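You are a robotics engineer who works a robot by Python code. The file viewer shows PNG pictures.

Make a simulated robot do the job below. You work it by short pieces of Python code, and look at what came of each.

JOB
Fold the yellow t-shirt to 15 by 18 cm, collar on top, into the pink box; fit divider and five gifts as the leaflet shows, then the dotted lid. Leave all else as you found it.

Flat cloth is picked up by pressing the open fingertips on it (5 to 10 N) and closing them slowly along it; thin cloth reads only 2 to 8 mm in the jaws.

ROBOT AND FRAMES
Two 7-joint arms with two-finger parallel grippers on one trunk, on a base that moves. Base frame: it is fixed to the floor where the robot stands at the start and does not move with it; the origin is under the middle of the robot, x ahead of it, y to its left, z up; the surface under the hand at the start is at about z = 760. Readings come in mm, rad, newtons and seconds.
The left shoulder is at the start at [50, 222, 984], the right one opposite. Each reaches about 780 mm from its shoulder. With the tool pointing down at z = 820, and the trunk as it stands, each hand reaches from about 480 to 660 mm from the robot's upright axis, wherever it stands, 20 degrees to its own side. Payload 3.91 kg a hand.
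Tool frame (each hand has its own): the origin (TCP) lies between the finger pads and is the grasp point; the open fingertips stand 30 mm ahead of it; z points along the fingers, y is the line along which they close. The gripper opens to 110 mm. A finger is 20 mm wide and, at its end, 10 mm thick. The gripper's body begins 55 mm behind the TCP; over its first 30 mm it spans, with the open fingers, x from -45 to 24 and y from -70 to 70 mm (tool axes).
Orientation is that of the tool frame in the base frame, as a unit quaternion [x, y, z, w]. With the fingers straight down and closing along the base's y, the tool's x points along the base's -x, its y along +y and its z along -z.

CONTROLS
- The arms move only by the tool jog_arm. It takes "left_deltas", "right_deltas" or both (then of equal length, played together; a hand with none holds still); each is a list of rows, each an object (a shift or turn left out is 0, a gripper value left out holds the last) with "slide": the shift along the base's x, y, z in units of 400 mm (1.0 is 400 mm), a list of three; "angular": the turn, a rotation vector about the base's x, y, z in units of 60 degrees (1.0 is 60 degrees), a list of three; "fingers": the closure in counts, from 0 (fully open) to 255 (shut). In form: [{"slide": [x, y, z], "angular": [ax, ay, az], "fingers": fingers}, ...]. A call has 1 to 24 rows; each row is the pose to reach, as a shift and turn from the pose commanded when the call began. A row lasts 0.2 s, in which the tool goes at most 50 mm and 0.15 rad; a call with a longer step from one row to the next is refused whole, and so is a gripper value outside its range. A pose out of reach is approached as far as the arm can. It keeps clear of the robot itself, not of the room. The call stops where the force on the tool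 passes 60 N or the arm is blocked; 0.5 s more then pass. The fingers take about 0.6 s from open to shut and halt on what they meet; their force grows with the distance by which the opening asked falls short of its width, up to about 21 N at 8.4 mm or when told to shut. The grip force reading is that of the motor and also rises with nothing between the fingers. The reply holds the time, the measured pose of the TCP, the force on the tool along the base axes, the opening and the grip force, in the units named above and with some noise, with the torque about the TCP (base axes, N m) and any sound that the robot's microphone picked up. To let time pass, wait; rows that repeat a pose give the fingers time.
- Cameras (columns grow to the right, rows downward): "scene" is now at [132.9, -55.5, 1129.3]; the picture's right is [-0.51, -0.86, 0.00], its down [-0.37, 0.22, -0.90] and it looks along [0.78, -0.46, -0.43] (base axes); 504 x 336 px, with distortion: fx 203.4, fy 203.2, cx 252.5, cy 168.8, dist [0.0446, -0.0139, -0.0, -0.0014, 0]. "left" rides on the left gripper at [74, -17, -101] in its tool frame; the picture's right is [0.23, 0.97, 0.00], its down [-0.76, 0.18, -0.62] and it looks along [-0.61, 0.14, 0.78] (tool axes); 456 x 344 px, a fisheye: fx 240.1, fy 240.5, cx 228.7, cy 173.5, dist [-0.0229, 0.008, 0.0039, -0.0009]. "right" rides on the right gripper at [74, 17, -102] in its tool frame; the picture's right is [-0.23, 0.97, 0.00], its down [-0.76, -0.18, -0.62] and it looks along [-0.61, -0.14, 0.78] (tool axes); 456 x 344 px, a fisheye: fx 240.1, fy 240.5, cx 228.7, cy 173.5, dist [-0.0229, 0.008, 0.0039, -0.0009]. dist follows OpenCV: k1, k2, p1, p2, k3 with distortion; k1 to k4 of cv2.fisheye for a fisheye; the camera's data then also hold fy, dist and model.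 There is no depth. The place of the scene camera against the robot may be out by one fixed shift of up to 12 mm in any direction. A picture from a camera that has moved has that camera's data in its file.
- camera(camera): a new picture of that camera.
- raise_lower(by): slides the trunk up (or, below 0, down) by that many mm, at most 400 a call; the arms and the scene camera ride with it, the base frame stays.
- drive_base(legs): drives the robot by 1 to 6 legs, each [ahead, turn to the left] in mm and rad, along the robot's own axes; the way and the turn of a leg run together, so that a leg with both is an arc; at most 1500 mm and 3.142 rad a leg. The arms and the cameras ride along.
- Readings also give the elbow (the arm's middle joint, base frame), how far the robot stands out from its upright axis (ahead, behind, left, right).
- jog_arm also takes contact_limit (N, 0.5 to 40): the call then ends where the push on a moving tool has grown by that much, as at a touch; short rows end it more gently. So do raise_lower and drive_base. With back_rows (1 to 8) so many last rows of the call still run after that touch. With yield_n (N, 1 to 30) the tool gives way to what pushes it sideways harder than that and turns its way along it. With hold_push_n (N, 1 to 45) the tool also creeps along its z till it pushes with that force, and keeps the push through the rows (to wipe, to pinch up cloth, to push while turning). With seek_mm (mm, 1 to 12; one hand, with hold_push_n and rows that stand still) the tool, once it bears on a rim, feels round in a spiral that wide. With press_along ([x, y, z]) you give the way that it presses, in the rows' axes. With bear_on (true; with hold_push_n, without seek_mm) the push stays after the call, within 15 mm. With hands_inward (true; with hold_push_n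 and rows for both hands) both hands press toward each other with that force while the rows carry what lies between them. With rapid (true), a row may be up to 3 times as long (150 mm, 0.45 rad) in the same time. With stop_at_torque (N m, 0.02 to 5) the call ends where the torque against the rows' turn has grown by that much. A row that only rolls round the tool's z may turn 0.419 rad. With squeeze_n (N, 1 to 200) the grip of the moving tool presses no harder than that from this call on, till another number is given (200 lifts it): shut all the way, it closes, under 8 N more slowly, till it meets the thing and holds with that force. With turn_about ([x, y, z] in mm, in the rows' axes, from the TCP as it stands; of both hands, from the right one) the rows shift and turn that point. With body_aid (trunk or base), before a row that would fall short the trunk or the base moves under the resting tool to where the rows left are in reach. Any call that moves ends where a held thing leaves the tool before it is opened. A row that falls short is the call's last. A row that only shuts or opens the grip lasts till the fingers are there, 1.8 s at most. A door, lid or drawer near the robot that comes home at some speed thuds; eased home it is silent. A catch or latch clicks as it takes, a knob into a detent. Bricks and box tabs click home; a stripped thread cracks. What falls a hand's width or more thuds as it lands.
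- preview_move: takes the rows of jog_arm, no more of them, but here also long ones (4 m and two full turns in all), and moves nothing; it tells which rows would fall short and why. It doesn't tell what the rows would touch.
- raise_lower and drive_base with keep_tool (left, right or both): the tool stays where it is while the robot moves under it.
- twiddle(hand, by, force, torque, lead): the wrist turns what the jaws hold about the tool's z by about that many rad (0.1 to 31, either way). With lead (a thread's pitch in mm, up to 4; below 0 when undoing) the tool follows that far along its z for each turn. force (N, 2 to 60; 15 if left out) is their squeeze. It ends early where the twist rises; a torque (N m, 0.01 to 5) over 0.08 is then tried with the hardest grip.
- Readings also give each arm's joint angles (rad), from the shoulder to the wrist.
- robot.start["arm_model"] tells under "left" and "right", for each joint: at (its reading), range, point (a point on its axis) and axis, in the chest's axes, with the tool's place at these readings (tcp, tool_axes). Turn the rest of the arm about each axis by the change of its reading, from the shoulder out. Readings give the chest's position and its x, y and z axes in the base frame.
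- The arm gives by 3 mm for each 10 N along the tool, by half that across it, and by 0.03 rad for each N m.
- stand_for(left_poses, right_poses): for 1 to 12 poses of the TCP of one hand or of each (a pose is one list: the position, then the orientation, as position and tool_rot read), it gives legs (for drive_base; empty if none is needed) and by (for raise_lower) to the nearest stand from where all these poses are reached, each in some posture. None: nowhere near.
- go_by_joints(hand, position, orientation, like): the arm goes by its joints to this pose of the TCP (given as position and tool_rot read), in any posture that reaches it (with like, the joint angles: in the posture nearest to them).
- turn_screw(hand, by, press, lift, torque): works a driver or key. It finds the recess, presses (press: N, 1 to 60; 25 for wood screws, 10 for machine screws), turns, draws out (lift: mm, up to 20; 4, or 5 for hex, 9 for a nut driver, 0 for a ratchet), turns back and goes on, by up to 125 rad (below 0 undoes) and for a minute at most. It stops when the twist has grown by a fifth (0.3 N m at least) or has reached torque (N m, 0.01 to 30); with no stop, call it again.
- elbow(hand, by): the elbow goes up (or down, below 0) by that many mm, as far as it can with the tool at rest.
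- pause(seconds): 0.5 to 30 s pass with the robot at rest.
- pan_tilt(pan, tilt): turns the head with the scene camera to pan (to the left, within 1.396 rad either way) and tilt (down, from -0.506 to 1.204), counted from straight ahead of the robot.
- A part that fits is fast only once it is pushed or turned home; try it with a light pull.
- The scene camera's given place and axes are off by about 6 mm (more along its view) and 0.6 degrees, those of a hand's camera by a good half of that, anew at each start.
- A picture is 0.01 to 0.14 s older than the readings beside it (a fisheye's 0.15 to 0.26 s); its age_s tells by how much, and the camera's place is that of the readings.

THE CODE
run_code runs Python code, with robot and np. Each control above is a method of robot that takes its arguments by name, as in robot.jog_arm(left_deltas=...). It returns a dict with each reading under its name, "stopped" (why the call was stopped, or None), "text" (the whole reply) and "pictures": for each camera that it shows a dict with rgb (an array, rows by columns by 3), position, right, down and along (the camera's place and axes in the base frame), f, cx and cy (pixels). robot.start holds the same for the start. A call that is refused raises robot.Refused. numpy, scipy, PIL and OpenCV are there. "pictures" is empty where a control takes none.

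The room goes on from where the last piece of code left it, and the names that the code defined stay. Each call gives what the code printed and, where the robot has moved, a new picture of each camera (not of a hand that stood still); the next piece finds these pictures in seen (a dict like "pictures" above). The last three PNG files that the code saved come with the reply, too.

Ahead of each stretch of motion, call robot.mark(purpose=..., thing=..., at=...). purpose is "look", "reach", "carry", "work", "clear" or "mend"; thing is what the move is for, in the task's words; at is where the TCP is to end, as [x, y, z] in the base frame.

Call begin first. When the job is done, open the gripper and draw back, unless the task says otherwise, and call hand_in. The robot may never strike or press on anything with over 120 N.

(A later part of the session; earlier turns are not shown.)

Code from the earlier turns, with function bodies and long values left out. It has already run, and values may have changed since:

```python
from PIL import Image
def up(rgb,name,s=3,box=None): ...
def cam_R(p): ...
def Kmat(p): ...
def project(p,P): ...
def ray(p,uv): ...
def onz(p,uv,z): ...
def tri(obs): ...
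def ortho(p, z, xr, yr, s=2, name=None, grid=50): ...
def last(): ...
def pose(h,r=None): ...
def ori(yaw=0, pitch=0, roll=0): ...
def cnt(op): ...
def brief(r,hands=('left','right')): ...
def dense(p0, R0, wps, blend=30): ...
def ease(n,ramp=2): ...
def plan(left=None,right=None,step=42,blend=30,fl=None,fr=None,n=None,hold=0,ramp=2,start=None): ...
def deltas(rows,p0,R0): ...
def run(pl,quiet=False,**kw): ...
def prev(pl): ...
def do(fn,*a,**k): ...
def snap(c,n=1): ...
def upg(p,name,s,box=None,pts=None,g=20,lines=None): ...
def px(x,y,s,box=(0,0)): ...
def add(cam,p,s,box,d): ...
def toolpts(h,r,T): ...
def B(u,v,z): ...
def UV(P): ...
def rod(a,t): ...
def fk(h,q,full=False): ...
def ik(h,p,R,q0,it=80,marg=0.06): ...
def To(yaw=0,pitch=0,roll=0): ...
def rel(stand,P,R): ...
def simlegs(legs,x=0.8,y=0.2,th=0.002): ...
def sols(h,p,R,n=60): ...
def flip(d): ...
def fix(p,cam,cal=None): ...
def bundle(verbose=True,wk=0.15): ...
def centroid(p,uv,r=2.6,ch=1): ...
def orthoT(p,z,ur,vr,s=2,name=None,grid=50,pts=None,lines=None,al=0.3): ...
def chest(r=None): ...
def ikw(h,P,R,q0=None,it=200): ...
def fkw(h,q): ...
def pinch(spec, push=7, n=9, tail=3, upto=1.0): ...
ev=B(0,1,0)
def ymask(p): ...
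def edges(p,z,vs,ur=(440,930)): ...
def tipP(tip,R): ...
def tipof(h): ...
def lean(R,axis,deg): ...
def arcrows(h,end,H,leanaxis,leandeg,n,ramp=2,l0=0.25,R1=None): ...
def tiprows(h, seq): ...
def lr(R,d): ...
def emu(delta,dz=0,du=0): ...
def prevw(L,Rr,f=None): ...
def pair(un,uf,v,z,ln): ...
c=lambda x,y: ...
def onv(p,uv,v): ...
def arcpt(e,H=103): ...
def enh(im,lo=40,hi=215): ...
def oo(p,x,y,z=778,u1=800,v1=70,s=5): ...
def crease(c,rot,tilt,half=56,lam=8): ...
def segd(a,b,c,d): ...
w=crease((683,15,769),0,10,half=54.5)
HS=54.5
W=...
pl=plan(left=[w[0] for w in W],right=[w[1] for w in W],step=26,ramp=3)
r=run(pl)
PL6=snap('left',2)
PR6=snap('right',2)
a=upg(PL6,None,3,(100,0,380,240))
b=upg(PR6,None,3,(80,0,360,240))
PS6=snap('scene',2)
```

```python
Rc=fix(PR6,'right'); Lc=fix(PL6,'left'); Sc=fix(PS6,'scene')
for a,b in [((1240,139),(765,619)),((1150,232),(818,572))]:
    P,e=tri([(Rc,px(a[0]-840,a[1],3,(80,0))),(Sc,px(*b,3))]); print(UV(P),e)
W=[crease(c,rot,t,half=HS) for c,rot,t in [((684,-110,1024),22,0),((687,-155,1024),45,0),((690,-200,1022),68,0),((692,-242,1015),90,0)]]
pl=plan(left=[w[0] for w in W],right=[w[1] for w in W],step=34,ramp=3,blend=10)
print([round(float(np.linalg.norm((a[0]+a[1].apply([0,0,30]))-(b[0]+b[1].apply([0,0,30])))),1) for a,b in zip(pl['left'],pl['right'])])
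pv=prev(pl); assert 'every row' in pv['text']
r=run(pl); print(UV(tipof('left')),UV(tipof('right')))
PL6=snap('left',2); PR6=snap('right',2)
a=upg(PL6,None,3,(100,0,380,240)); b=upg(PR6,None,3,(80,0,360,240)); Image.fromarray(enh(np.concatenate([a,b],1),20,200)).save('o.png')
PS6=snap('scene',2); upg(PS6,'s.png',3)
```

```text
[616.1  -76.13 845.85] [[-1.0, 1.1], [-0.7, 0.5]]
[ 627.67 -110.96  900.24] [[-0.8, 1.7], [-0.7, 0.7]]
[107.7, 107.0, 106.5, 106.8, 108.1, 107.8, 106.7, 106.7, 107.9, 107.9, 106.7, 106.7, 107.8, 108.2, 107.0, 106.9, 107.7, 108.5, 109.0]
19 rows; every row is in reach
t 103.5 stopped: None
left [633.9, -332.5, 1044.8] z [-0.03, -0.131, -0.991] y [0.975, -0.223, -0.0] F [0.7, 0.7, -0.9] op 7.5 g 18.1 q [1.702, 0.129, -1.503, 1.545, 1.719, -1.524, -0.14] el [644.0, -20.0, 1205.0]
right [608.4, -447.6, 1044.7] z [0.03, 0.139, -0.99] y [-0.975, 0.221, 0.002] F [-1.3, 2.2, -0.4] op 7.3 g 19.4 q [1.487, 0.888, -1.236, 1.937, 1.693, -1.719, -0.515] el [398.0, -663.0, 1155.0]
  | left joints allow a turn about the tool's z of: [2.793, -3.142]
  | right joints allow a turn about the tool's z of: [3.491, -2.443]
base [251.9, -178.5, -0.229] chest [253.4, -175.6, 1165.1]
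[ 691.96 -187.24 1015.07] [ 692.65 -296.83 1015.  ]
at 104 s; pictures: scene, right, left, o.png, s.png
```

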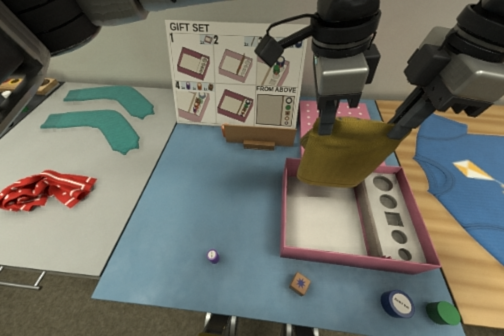

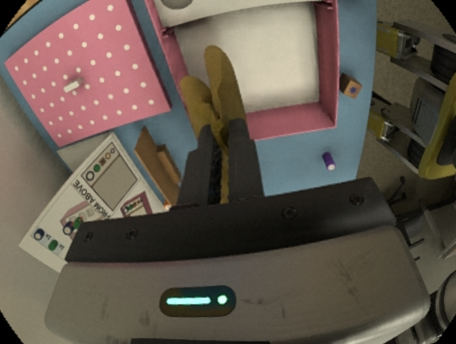

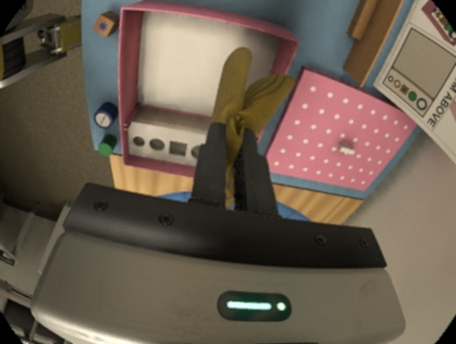

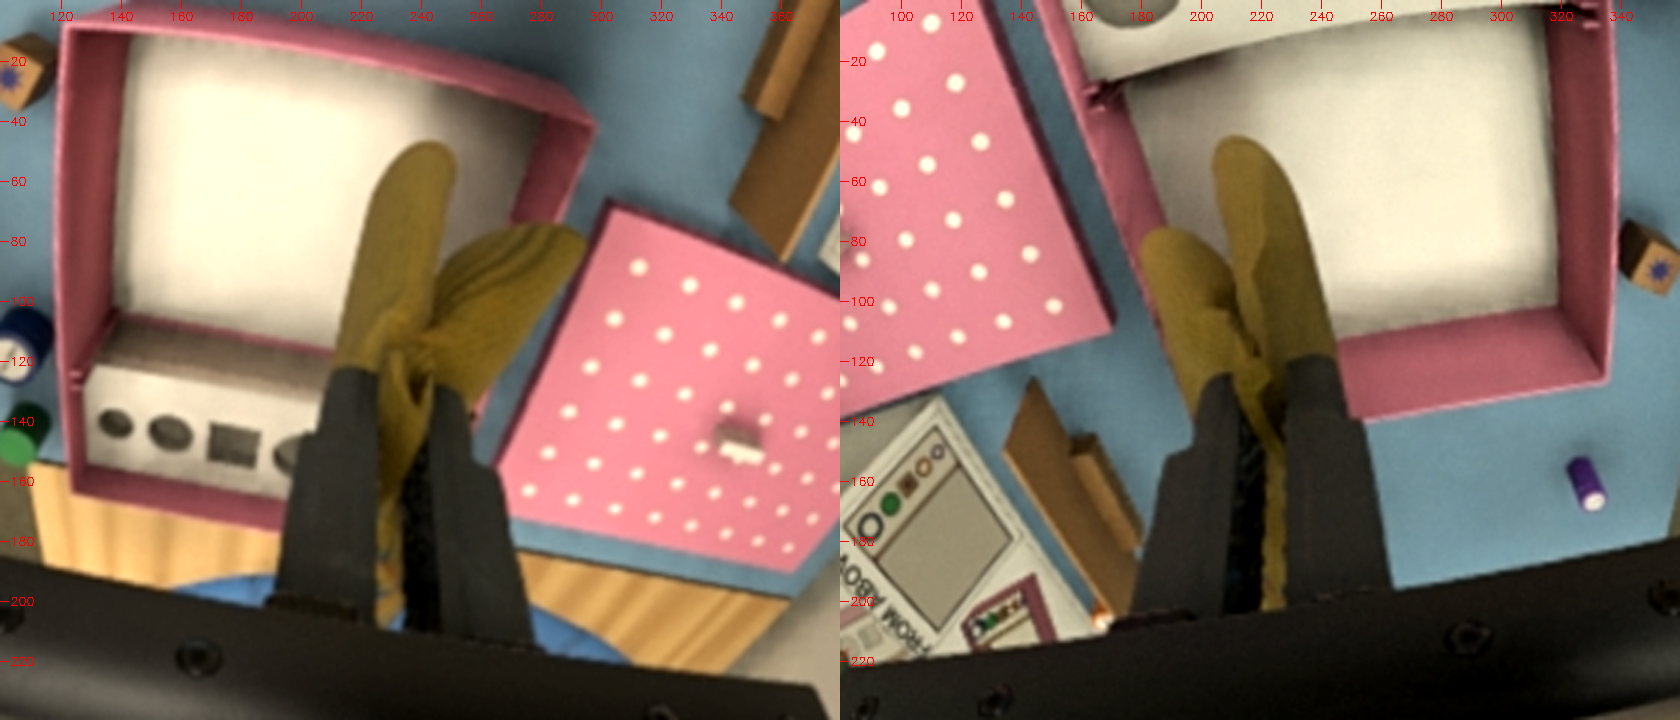

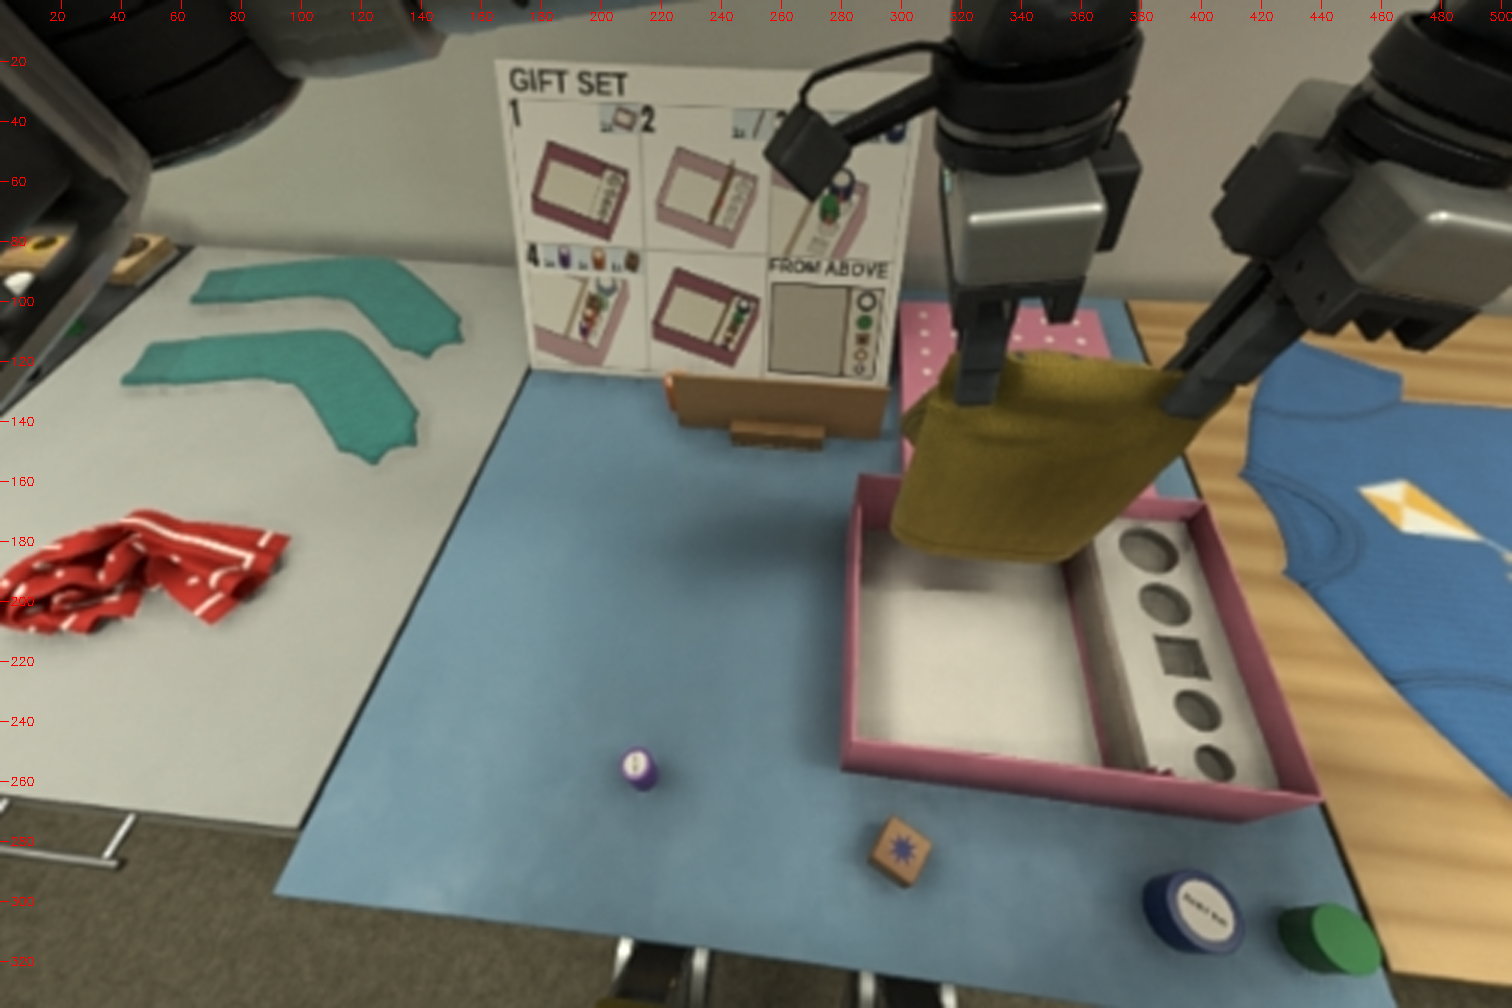

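```python
Rc=fix(PR6,'right'); Lc=fix(PL6,'left'); Sc=fix(PS6,'scene')
print(tri([(Lc,px(432,143,3,(100,0))),(Sc,px(897,532,3))]),UV(tri([(Lc,px(432,143,3,(100,0))),(Sc,px(897,532,3))])[0]))
print(UV(tri([(Rc,px(1238-840,137,3,(80,0))),(Sc,px(1068,558,3))])[0]))
print('shoulder',UV(tri([(Lc,px(565,228,3,(100,0))),(Sc,px(905,425,3))])[0]))
W=[crease(c,90,t,half=HS) for c,t in [((689,-242,975),0),((692,-242,938),0)]]
r=run(plan(left=[w[0] for w in W],right=[w[1] for w in W],step=22)); print(UV(tipof('left')),UV(tipof('right')))
PL6=snap('left',2); PR6=snap('right',2)
a=upg(PL6,None,3,(100,0,380,240)); b=upg(PR6,None,3,(80,0,360,240)); Image.fromarray(enh(np.concatenate([a,b],1),20,200)).save('o.png')
PS6=snap('scene',2); upg(PS6,'s.png',7,(260,110,450,280))
```

```text
(array([ 647.15, -326.37,  846.28]), [[-0.1, 1.0], [-0.5, 0.1]]) [ 703.53 -174.27  846.28]
[ 701.98 -309.75  835.92]
shoulder [ 743.49 -167.19  927.5 ]
t 105.9 stopped: None
left [633.2, -332.8, 967.0] z [-0.03, -0.131, -0.991] y [0.975, -0.223, -0.0] F [0.4, 0.1, 1.8] op 7.5 g 18.0 q [1.566, 0.134, -1.595, 1.571, 1.585, -1.41, -0.131] el [647.0, -19.0, 1162.0]
right [607.1, -447.0, 967.1] z [0.03, 0.139, -0.99] y [-0.975, 0.222, 0.002] F [3.1, 1.5, 0.0] op 7.3 g 18.8 q [1.351, 0.916, -1.335, 1.97, 1.546, -1.557, -0.539] el [388.0, -666.0, 1126.0]
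  | left joints allow a turn about the tool's z of: [2.793, -3.142]
  | right joints allow a turn about the tool's z of: [3.491, -2.443]
base [251.9, -178.5, -0.229] chest [253.2, -175.5, 1164.3]
[ 691.34 -187.69  937.27] [ 691.26 -296.53  937.4 ]
at 106 s; pictures: scene, right, left, o.png, s.png
```

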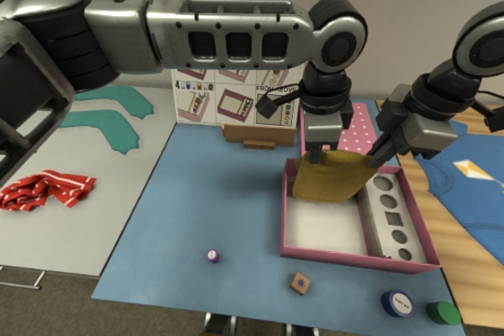

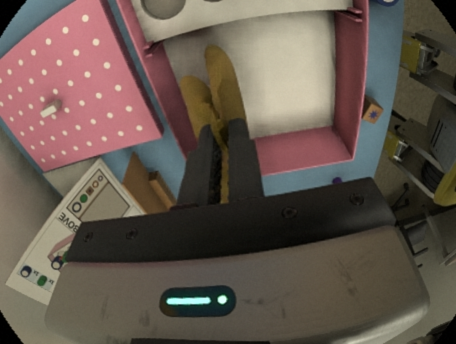

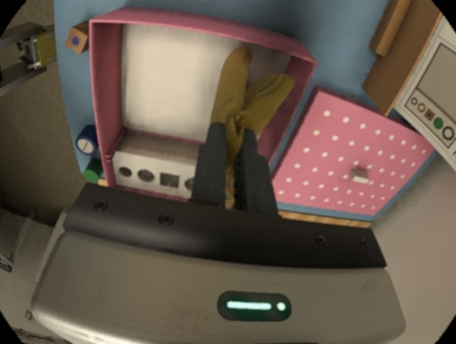

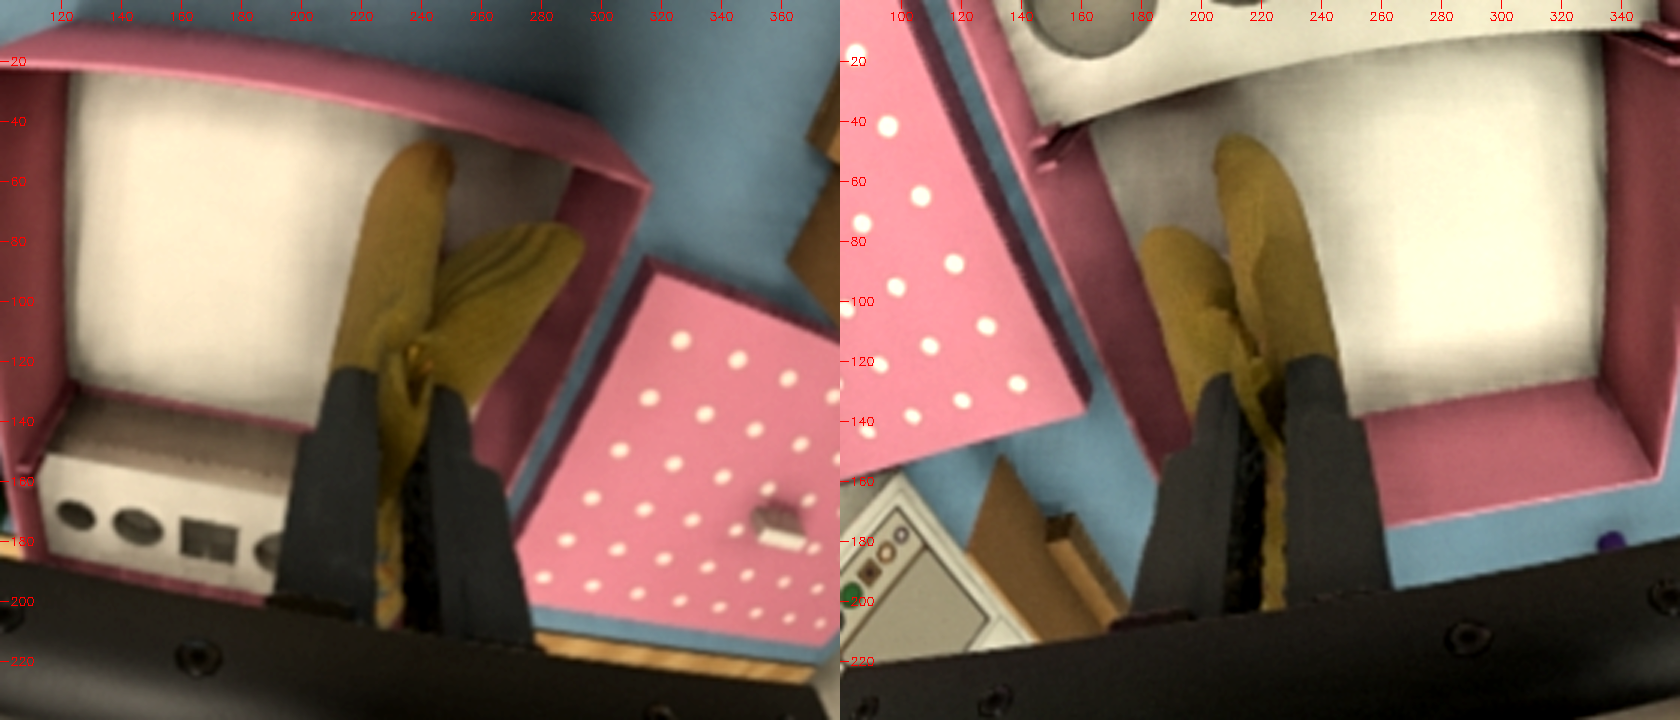

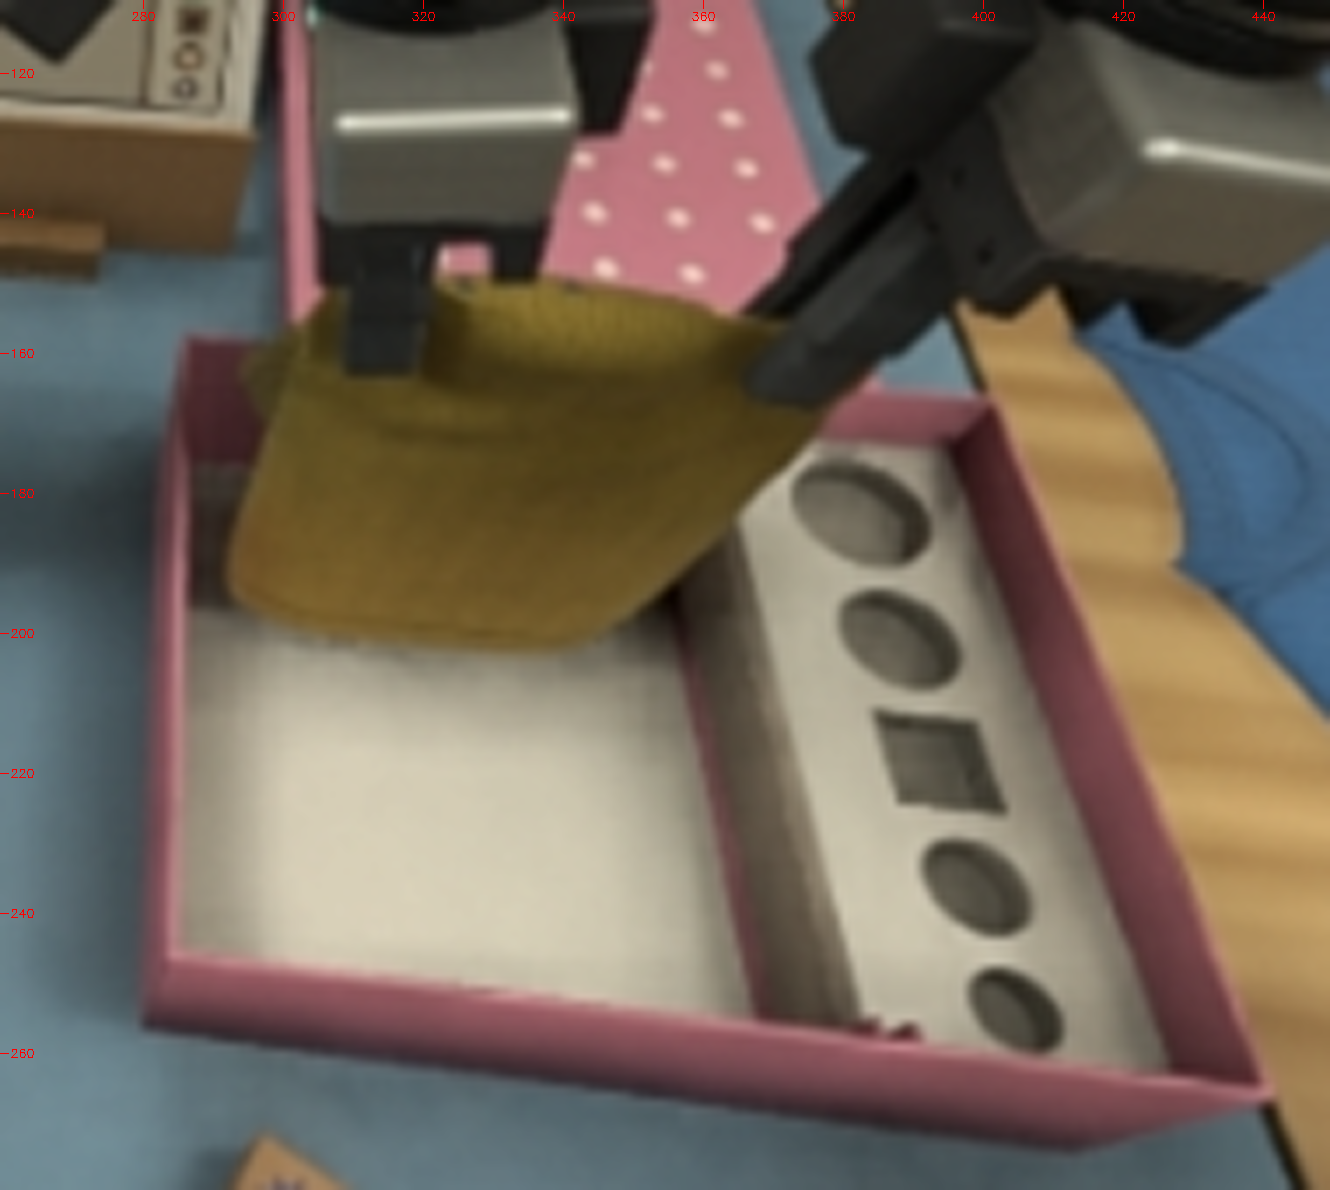

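```python
W=[crease(c,90,t,half=HS) for c,t in [((706,-241,922),0),((700,-241,900),3),((672,-241,868),6),((635,-241,833),8),((600,-241,803),6)]]
r=run(plan(left=[w[0] for w in W],right=[w[1] for w in W],step=18,blend=12)); print(UV(tipof('left')),UV(tipof('right')))
PL6=snap('left',2); PR6=snap('right',2)
a=upg(PL6,None,3,(150,0,450,260)); b=upg(PR6,None,3,(20,0,320,260)); Image.fromarray(enh(np.concatenate([a,b],1),10,200)).save('o.png')
PS6=snap('scene',2); upg(PS6,'s.png',7,(260,110,450,280))
```

```text
t 108.9 stopped: None
left [541.3, -310.6, 832.8] z [0.066, -0.164, -0.984] y [0.97, -0.221, 0.102] F [1.2, -0.6, 2.1] op 7.5 g 17.9 q [1.351, 0.113, -1.868, 1.854, 1.121, -1.218, 0.281] el [638.0, -22.0, 1094.0]
right [515.3, -424.0, 833.2] z [0.131, 0.111, -0.985] y [-0.971, 0.216, -0.105] F [-0.4, 2.0, 0.2] op 7.0 g 18.9 q [0.997, 1.058, -1.527, 2.276, 0.997, -1.248, -0.321] el [329.0, -678.0, 1076.0]
  | left joints allow a turn about the tool's z of: [3.491, -3.491]
  | right joints allow a turn about the tool's z of: [4.189, -2.793]
base [251.9, -178.5, -0.229] chest [253.2, -175.6, 1164.2]
[ 599.84 -186.78  803.27] [ 599.78 -294.67  803.64]
at 109 s; pictures: scene, right, left, o.png, s.png
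```

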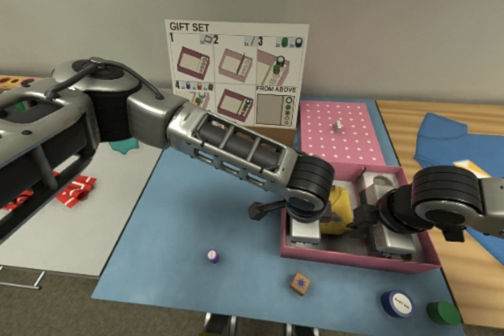

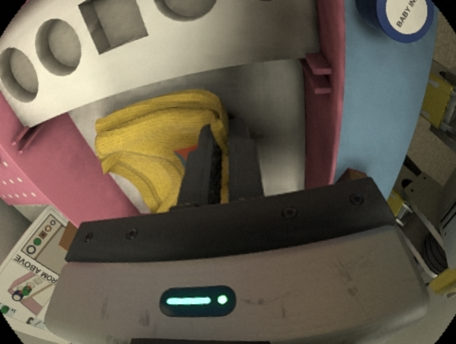

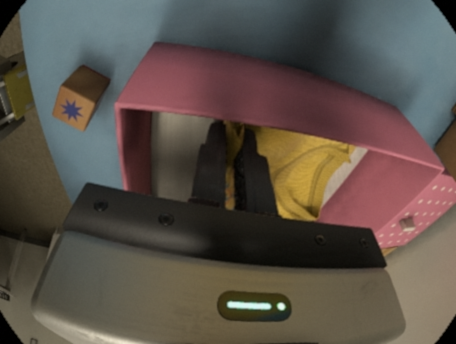

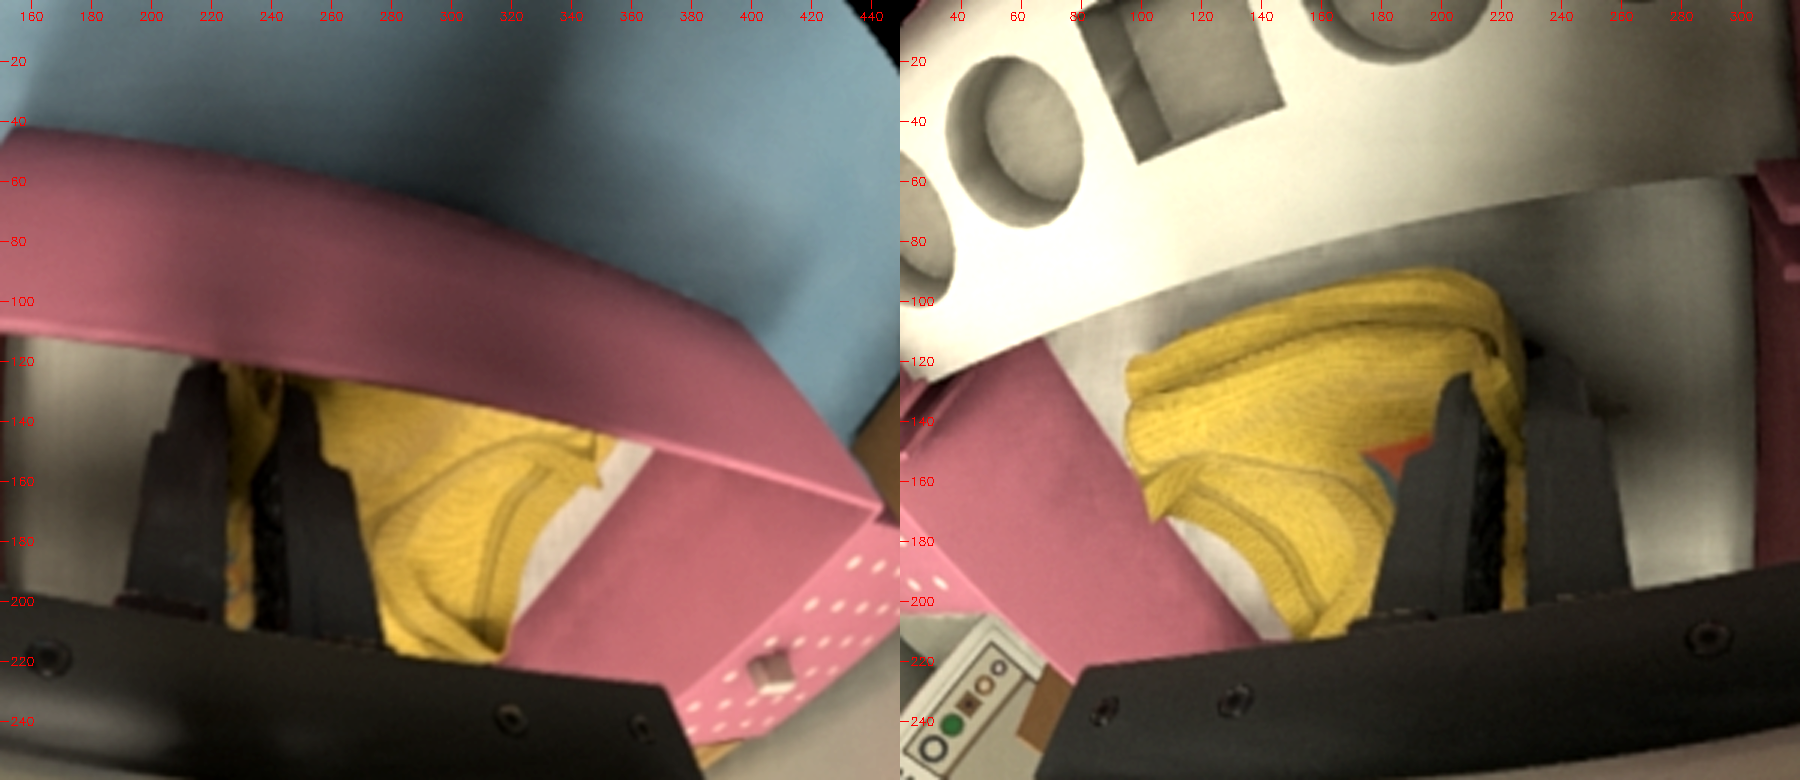

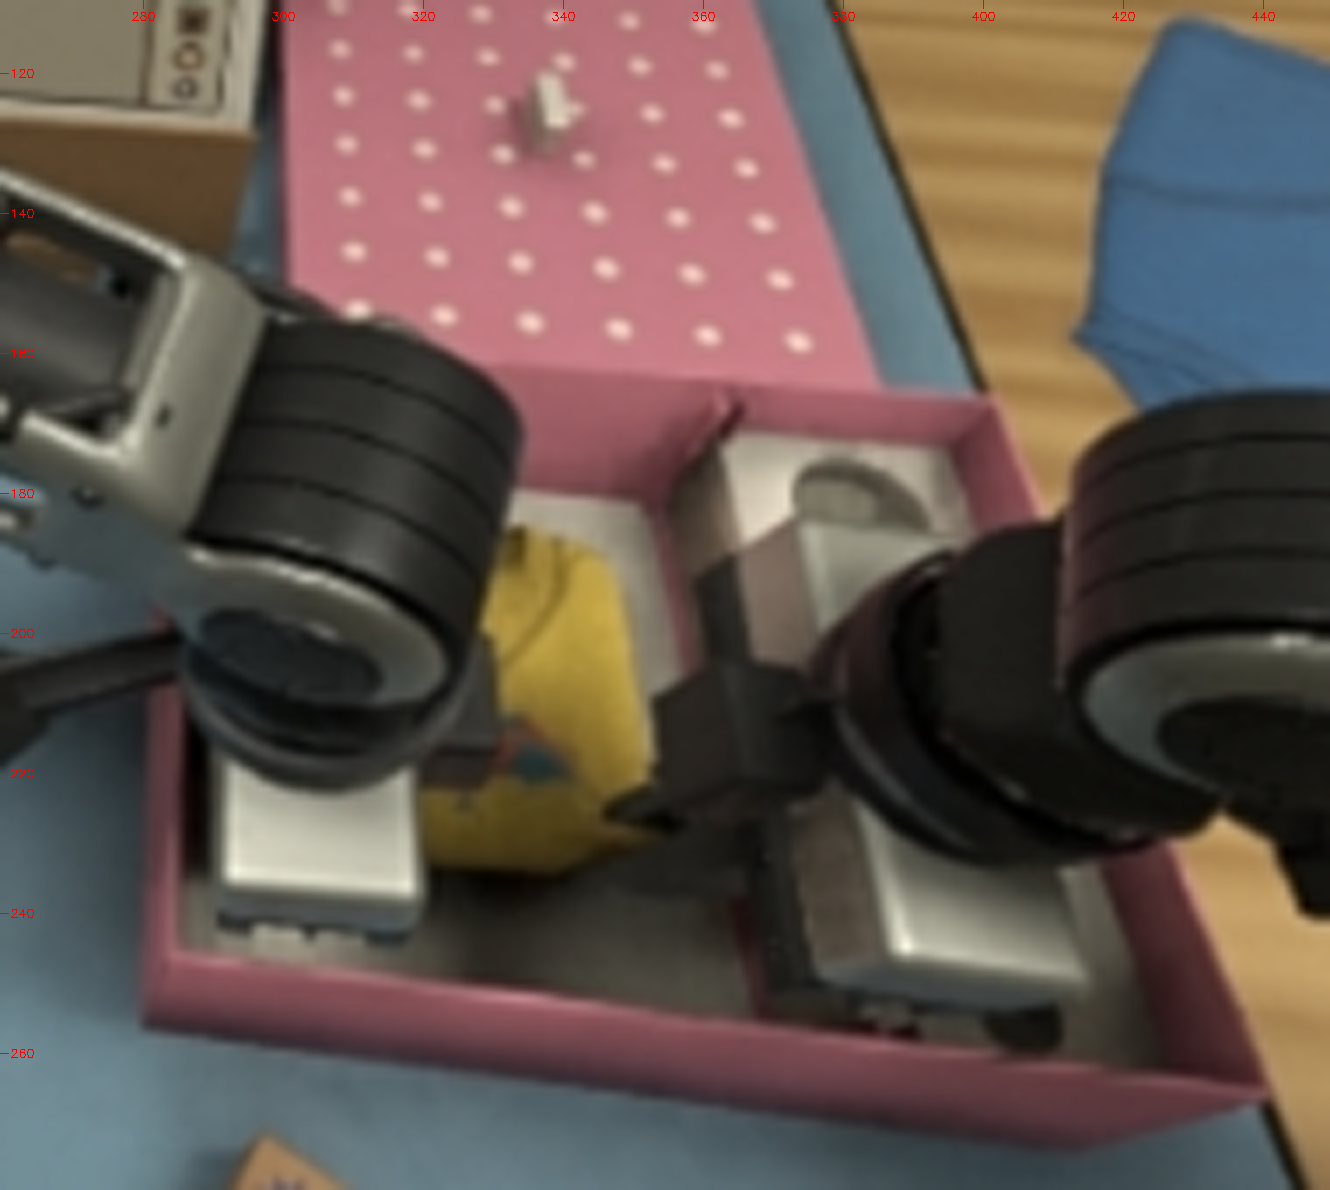

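```python
PR8=snap('right',5)
seq=[((598,-241,795),6,None),((596,-241,786),5,None),((596,-241,782),4,None),((596,-241,782),3,16),((595,-241,783),2,26),((592,-241,787),0,32),((586,-241,793),0,32),((582,-241,802),0,30),((582,-241,818),0,30),((586,-241,845),0,30),((594,-241,872),0,30)]
pl={'left':[],'right':[]}
for c,t,o in seq:
    w=crease(c,90,t,half=HS)
    pl['left'].append(w[0]+(None if o is None else cnt(o),)); pl['right'].append(w[1]+(None if o is None else cnt(o),))
r=run(pl)
robot.mark(purpose='clear',thing='folded yellow t-shirt',at=B(700,-80,930).tolist())
pl=plan(left=[(B(690,-70,935),To(-90))],right=[(B(560,-380,960),To(60))],fl=cnt(30),fr=cnt(60))
pv=prev(pl); assert 'every row' in pv['text']
r=run(pl)
PL6=snap('left',4); PR6=snap('right',4); PS6=snap('scene',5)
upg(PS6,'s.png',7,(260,110,450,280)); upg(PR6,'r.png',3); upg(PL6,'l.png',3)
```

```text
t 111.6 stopped: None
left [538.8, -309.3, 902.3] z [-0.03, -0.139, -0.99] y [0.975, -0.222, 0.002] F [0.0, -0.6, 0.0] op 28.6 g 0.0 q [1.459, 0.145, -1.721, 1.897, 1.381, -1.312, 0.209] el [645.0, -15.0, 1128.0]
right [512.5, -425.0, 901.7] z [0.034, 0.134, -0.99] y [-0.974, 0.228, -0.003] F [1.7, 0.6, -1.4] op 32.0 g 0.0 q [1.171, 1.08, -1.438, 2.325, 1.326, -1.407, -0.339] el [336.0, -683.0, 1105.0]
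  | left joints allow a turn about the tool's z of: [3.142, -3.142]
  | right joints allow a turn about the tool's z of: [3.316, -2.618]
base [251.9, -178.4, -0.229] chest [253.2, -175.5, 1164.3]
7 rows; every row is in reach
t 113.5 stopped: None
left [657.5, -222.3, 935.2] z [0.005, 0.007, -1.0] y [0.974, -0.225, 0.003] F [0.0, -1.4, -1.2] op 28.6 g 0.0 q [1.571, 0.408, -1.702, 1.791, 1.538, -1.45, -0.183] el [649.0, 63.0, 1162.0]
right [461.8, -494.6, 959.9] z [-0.001, 0.002, -1.0] y [-0.733, 0.68, 0.002] F [0.7, -1.0, -0.5] op 60.1 g 0.1 q [1.265, 1.37, -1.316, 2.471, 1.501, -1.59, 0.042] el [260.0, -701.0, 1146.0]
  | left joints allow a turn about the tool's z of: [2.793, -3.142]
  | right joints allow a turn about the tool's z of: [2.967, -2.967]
base [251.9, -178.5, -0.229] chest [253.3, -175.6, 1164.7]
at 113 s; pictures: scene, right, left, s.png, r.png, l.png
```

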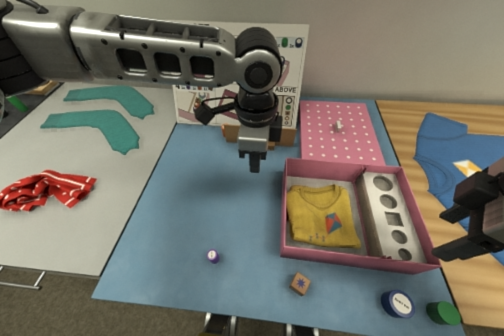

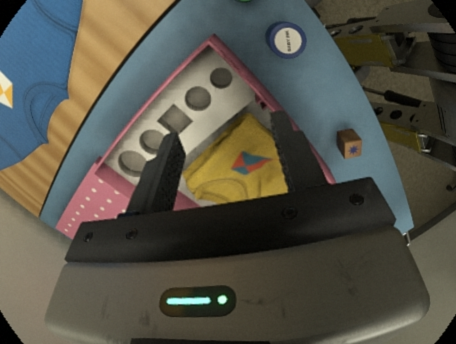

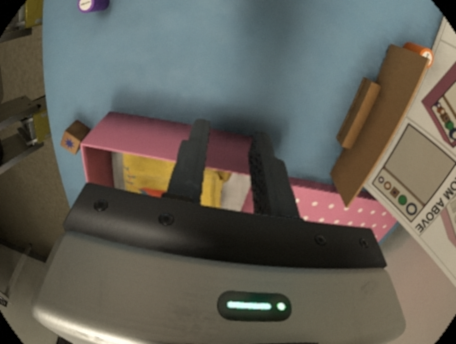

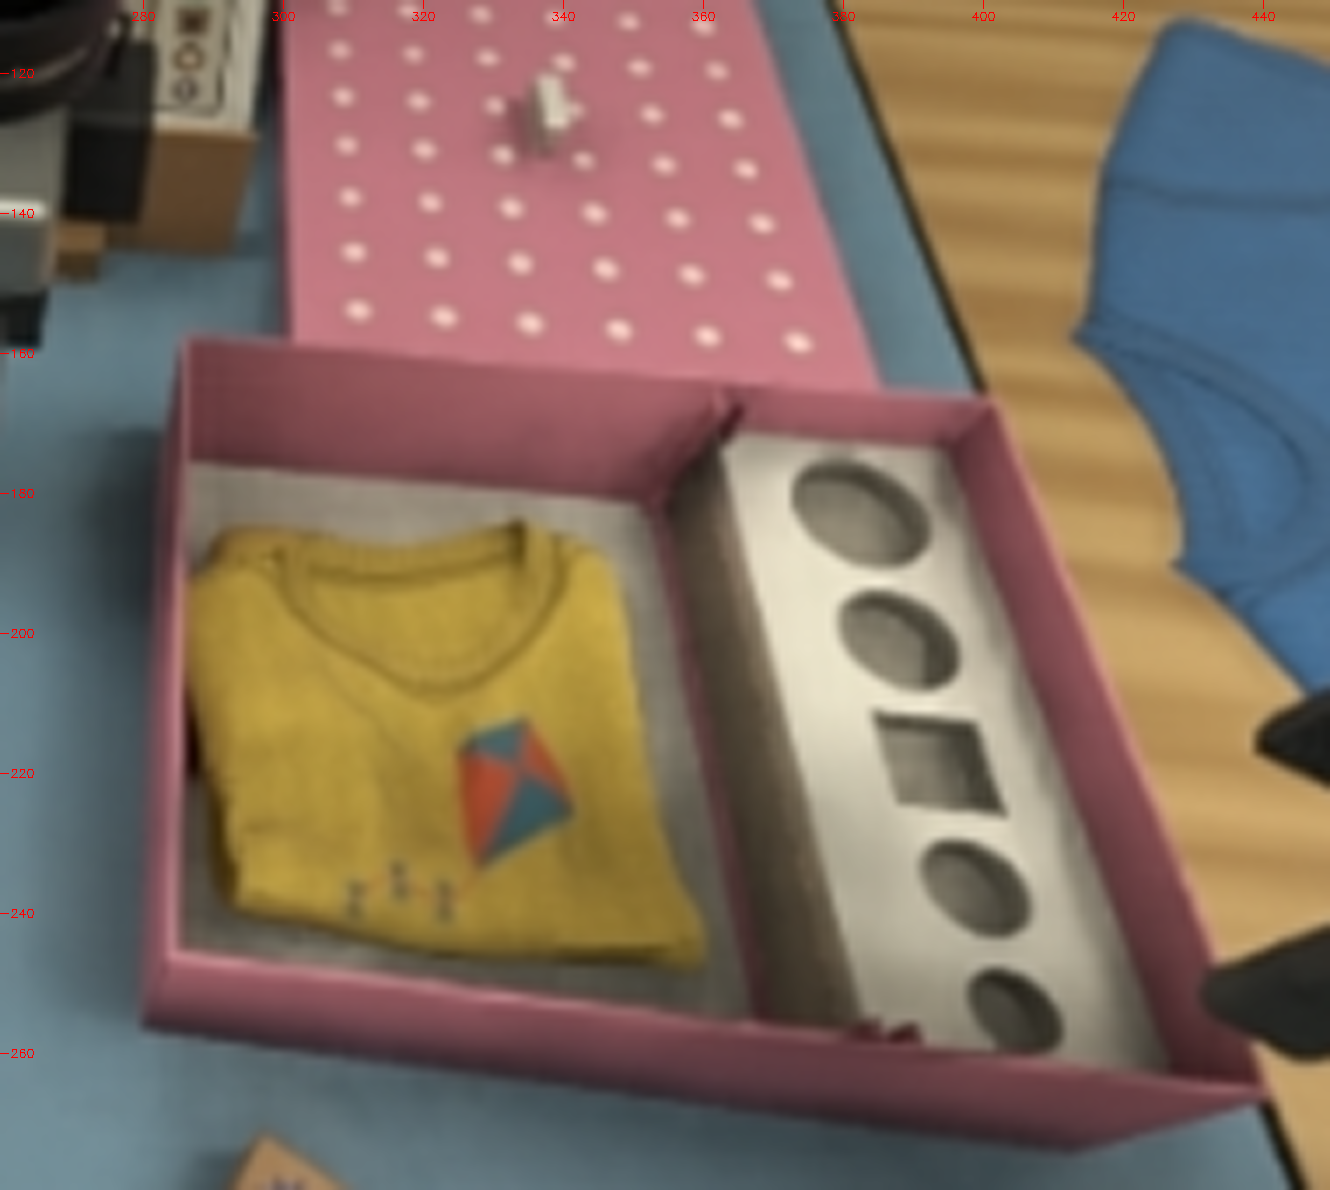

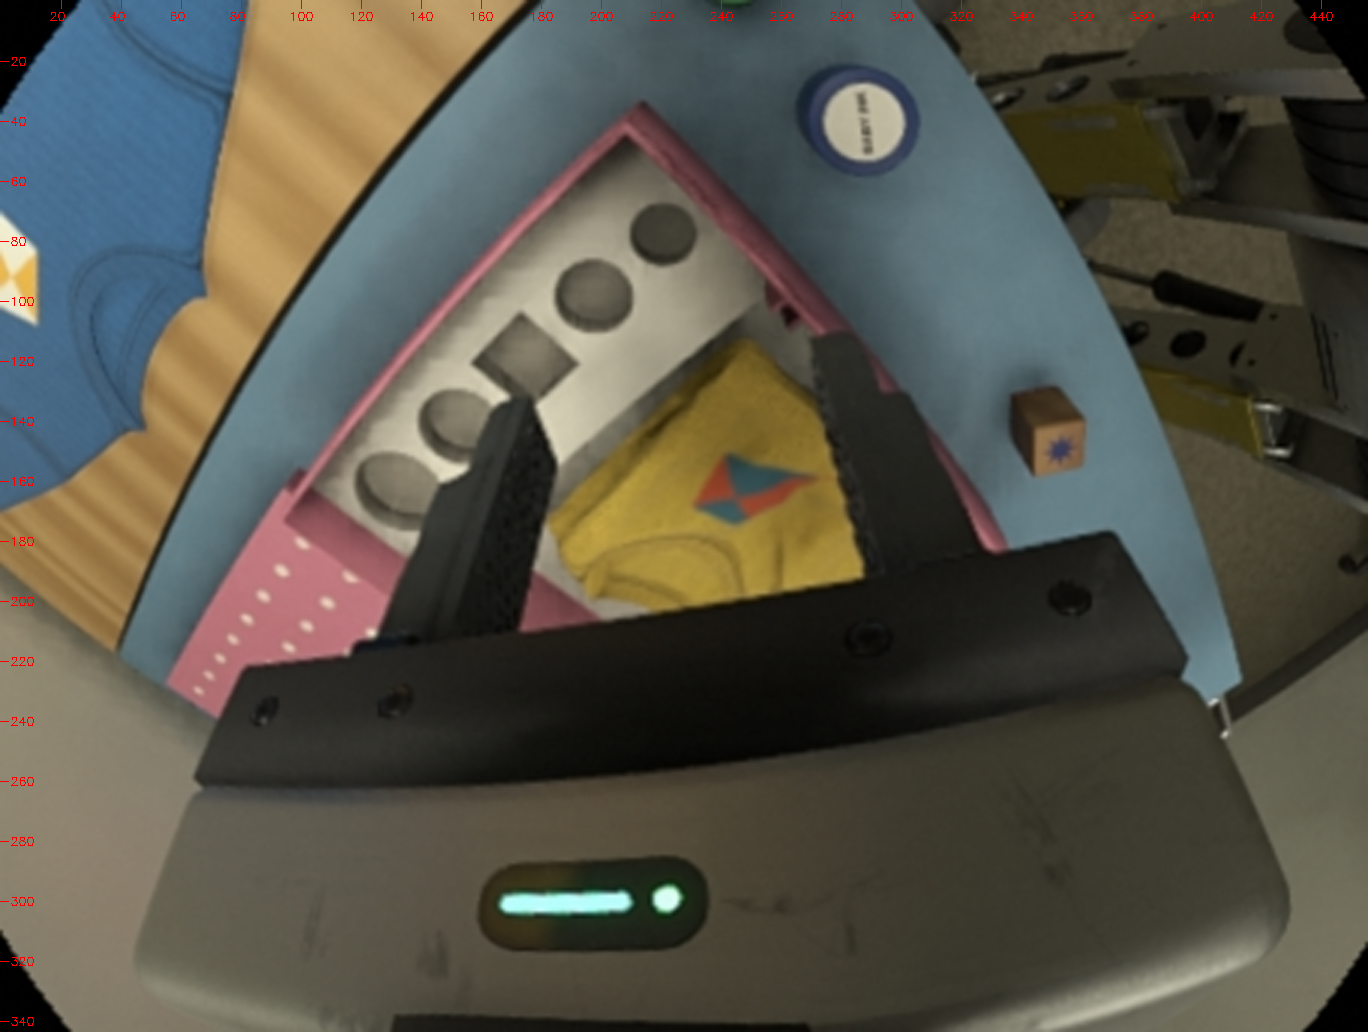

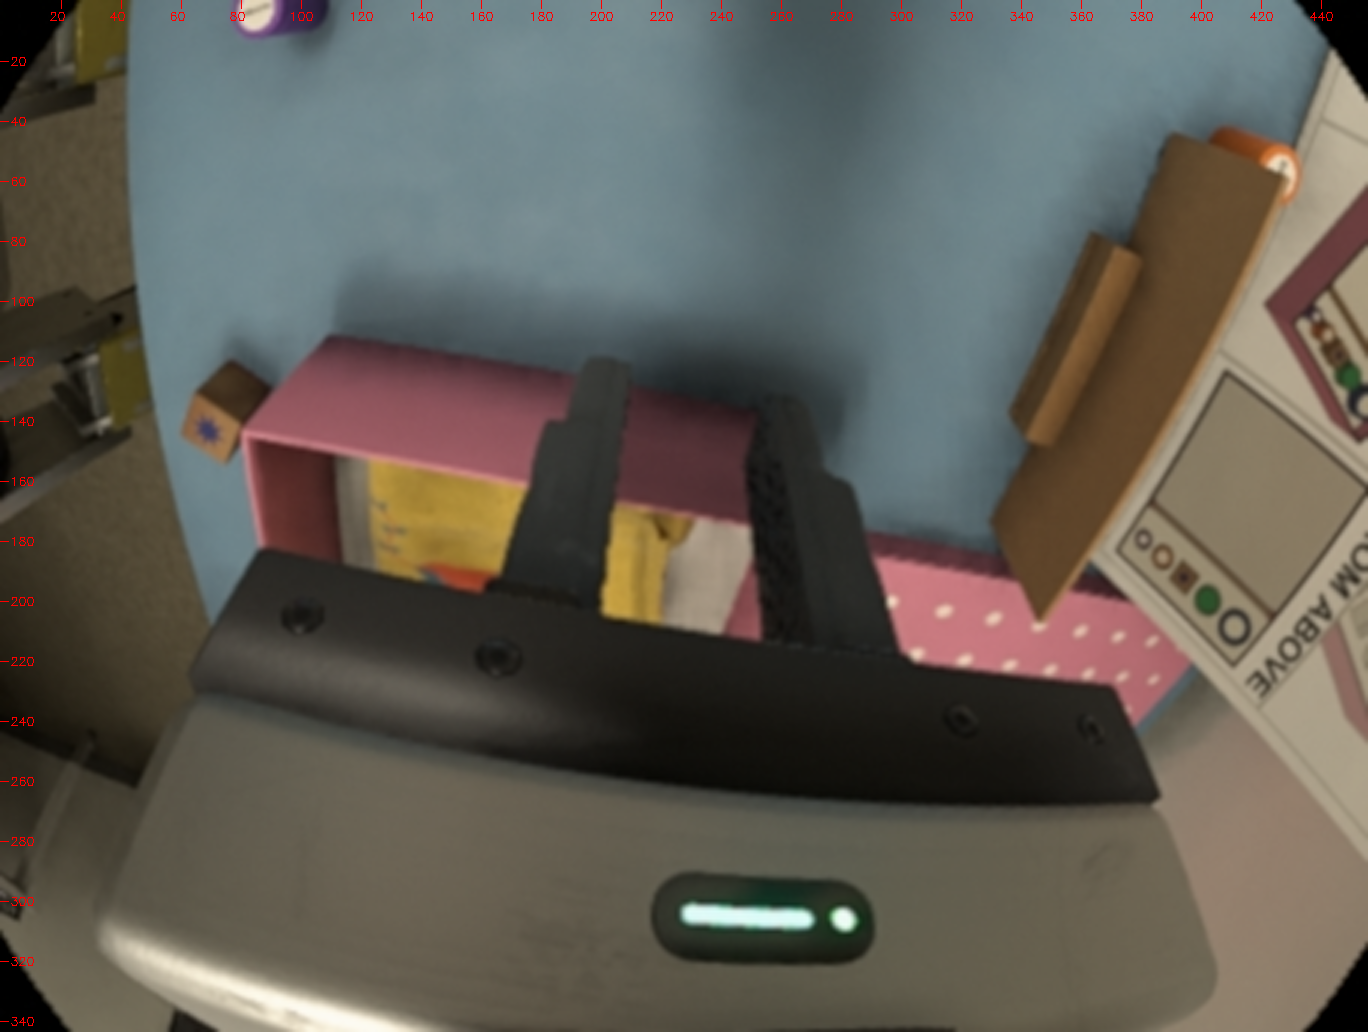

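```python
Rc=fix(PR6,'right'); Lc=fix(PL6,'left'); Sc=fix(PS6,'scene')
a=orthoT(Sc,778,(530,780),(-360,-130),3.6,grid=20,al=0.15); b=orthoT(Rc,778,(530,780),(-360,-130),3.6,grid=20,al=0.15)
Image.fromarray(np.concatenate([a,b],1)).save('a.png')
for nm,s_,r_ in [('kite c',(521,768),(737,498)),('kite bot',(480,866),(818,479)),('kite R',(574,812),(728,455)),('kite top',(526,719),(695,505)),('kite L',(459,757),(737,524)),('neck',(440,692),(742,573)),('corner',(705,960),(745,341)),('tipR',(520,522),(590,597)),('shR',(610,560),(553,525))]:
    P,e=tri([(Sc,px(*s_,7,(260,110))),(Rc,px(*r_,3))]); print(nm,UV(P).round(1),e)
```

```text
kite c [ 629.9 -266.3  789.6] [[0.0, -0.2], [0.2, -0.2]]
kite bot [ 594.2 -248.7  789.9] [[-0.0, -0.1], [0.1, -0.1]]
kite R [ 619.3 -284.3  782.7] [[-0.0, -0.3], [0.3, -0.3]]
kite top [ 651.4 -272.8  782.4] [[0.0, -0.1], [0.1, -0.1]]
kite L [ 640.  -249.4  780.9] [[0.1, -1.9], [2.1, -2.2]]
neck [ 650.3 -238.   803.3] [[0.1, -0.9], [1.0, -1.0]]
corner [ 577.  -320.9  775.7] [[-0.0, -0.2], [0.2, -0.2]]
tipR [ 724.1 -275.   798.4] [[0.1, -0.3], [0.3, -0.3]]
shR [ 718.1 -312.   780.7] [[-0.2, 1.0], [-1.2, 1.3]]
at 113 s; pictures: a.png
```

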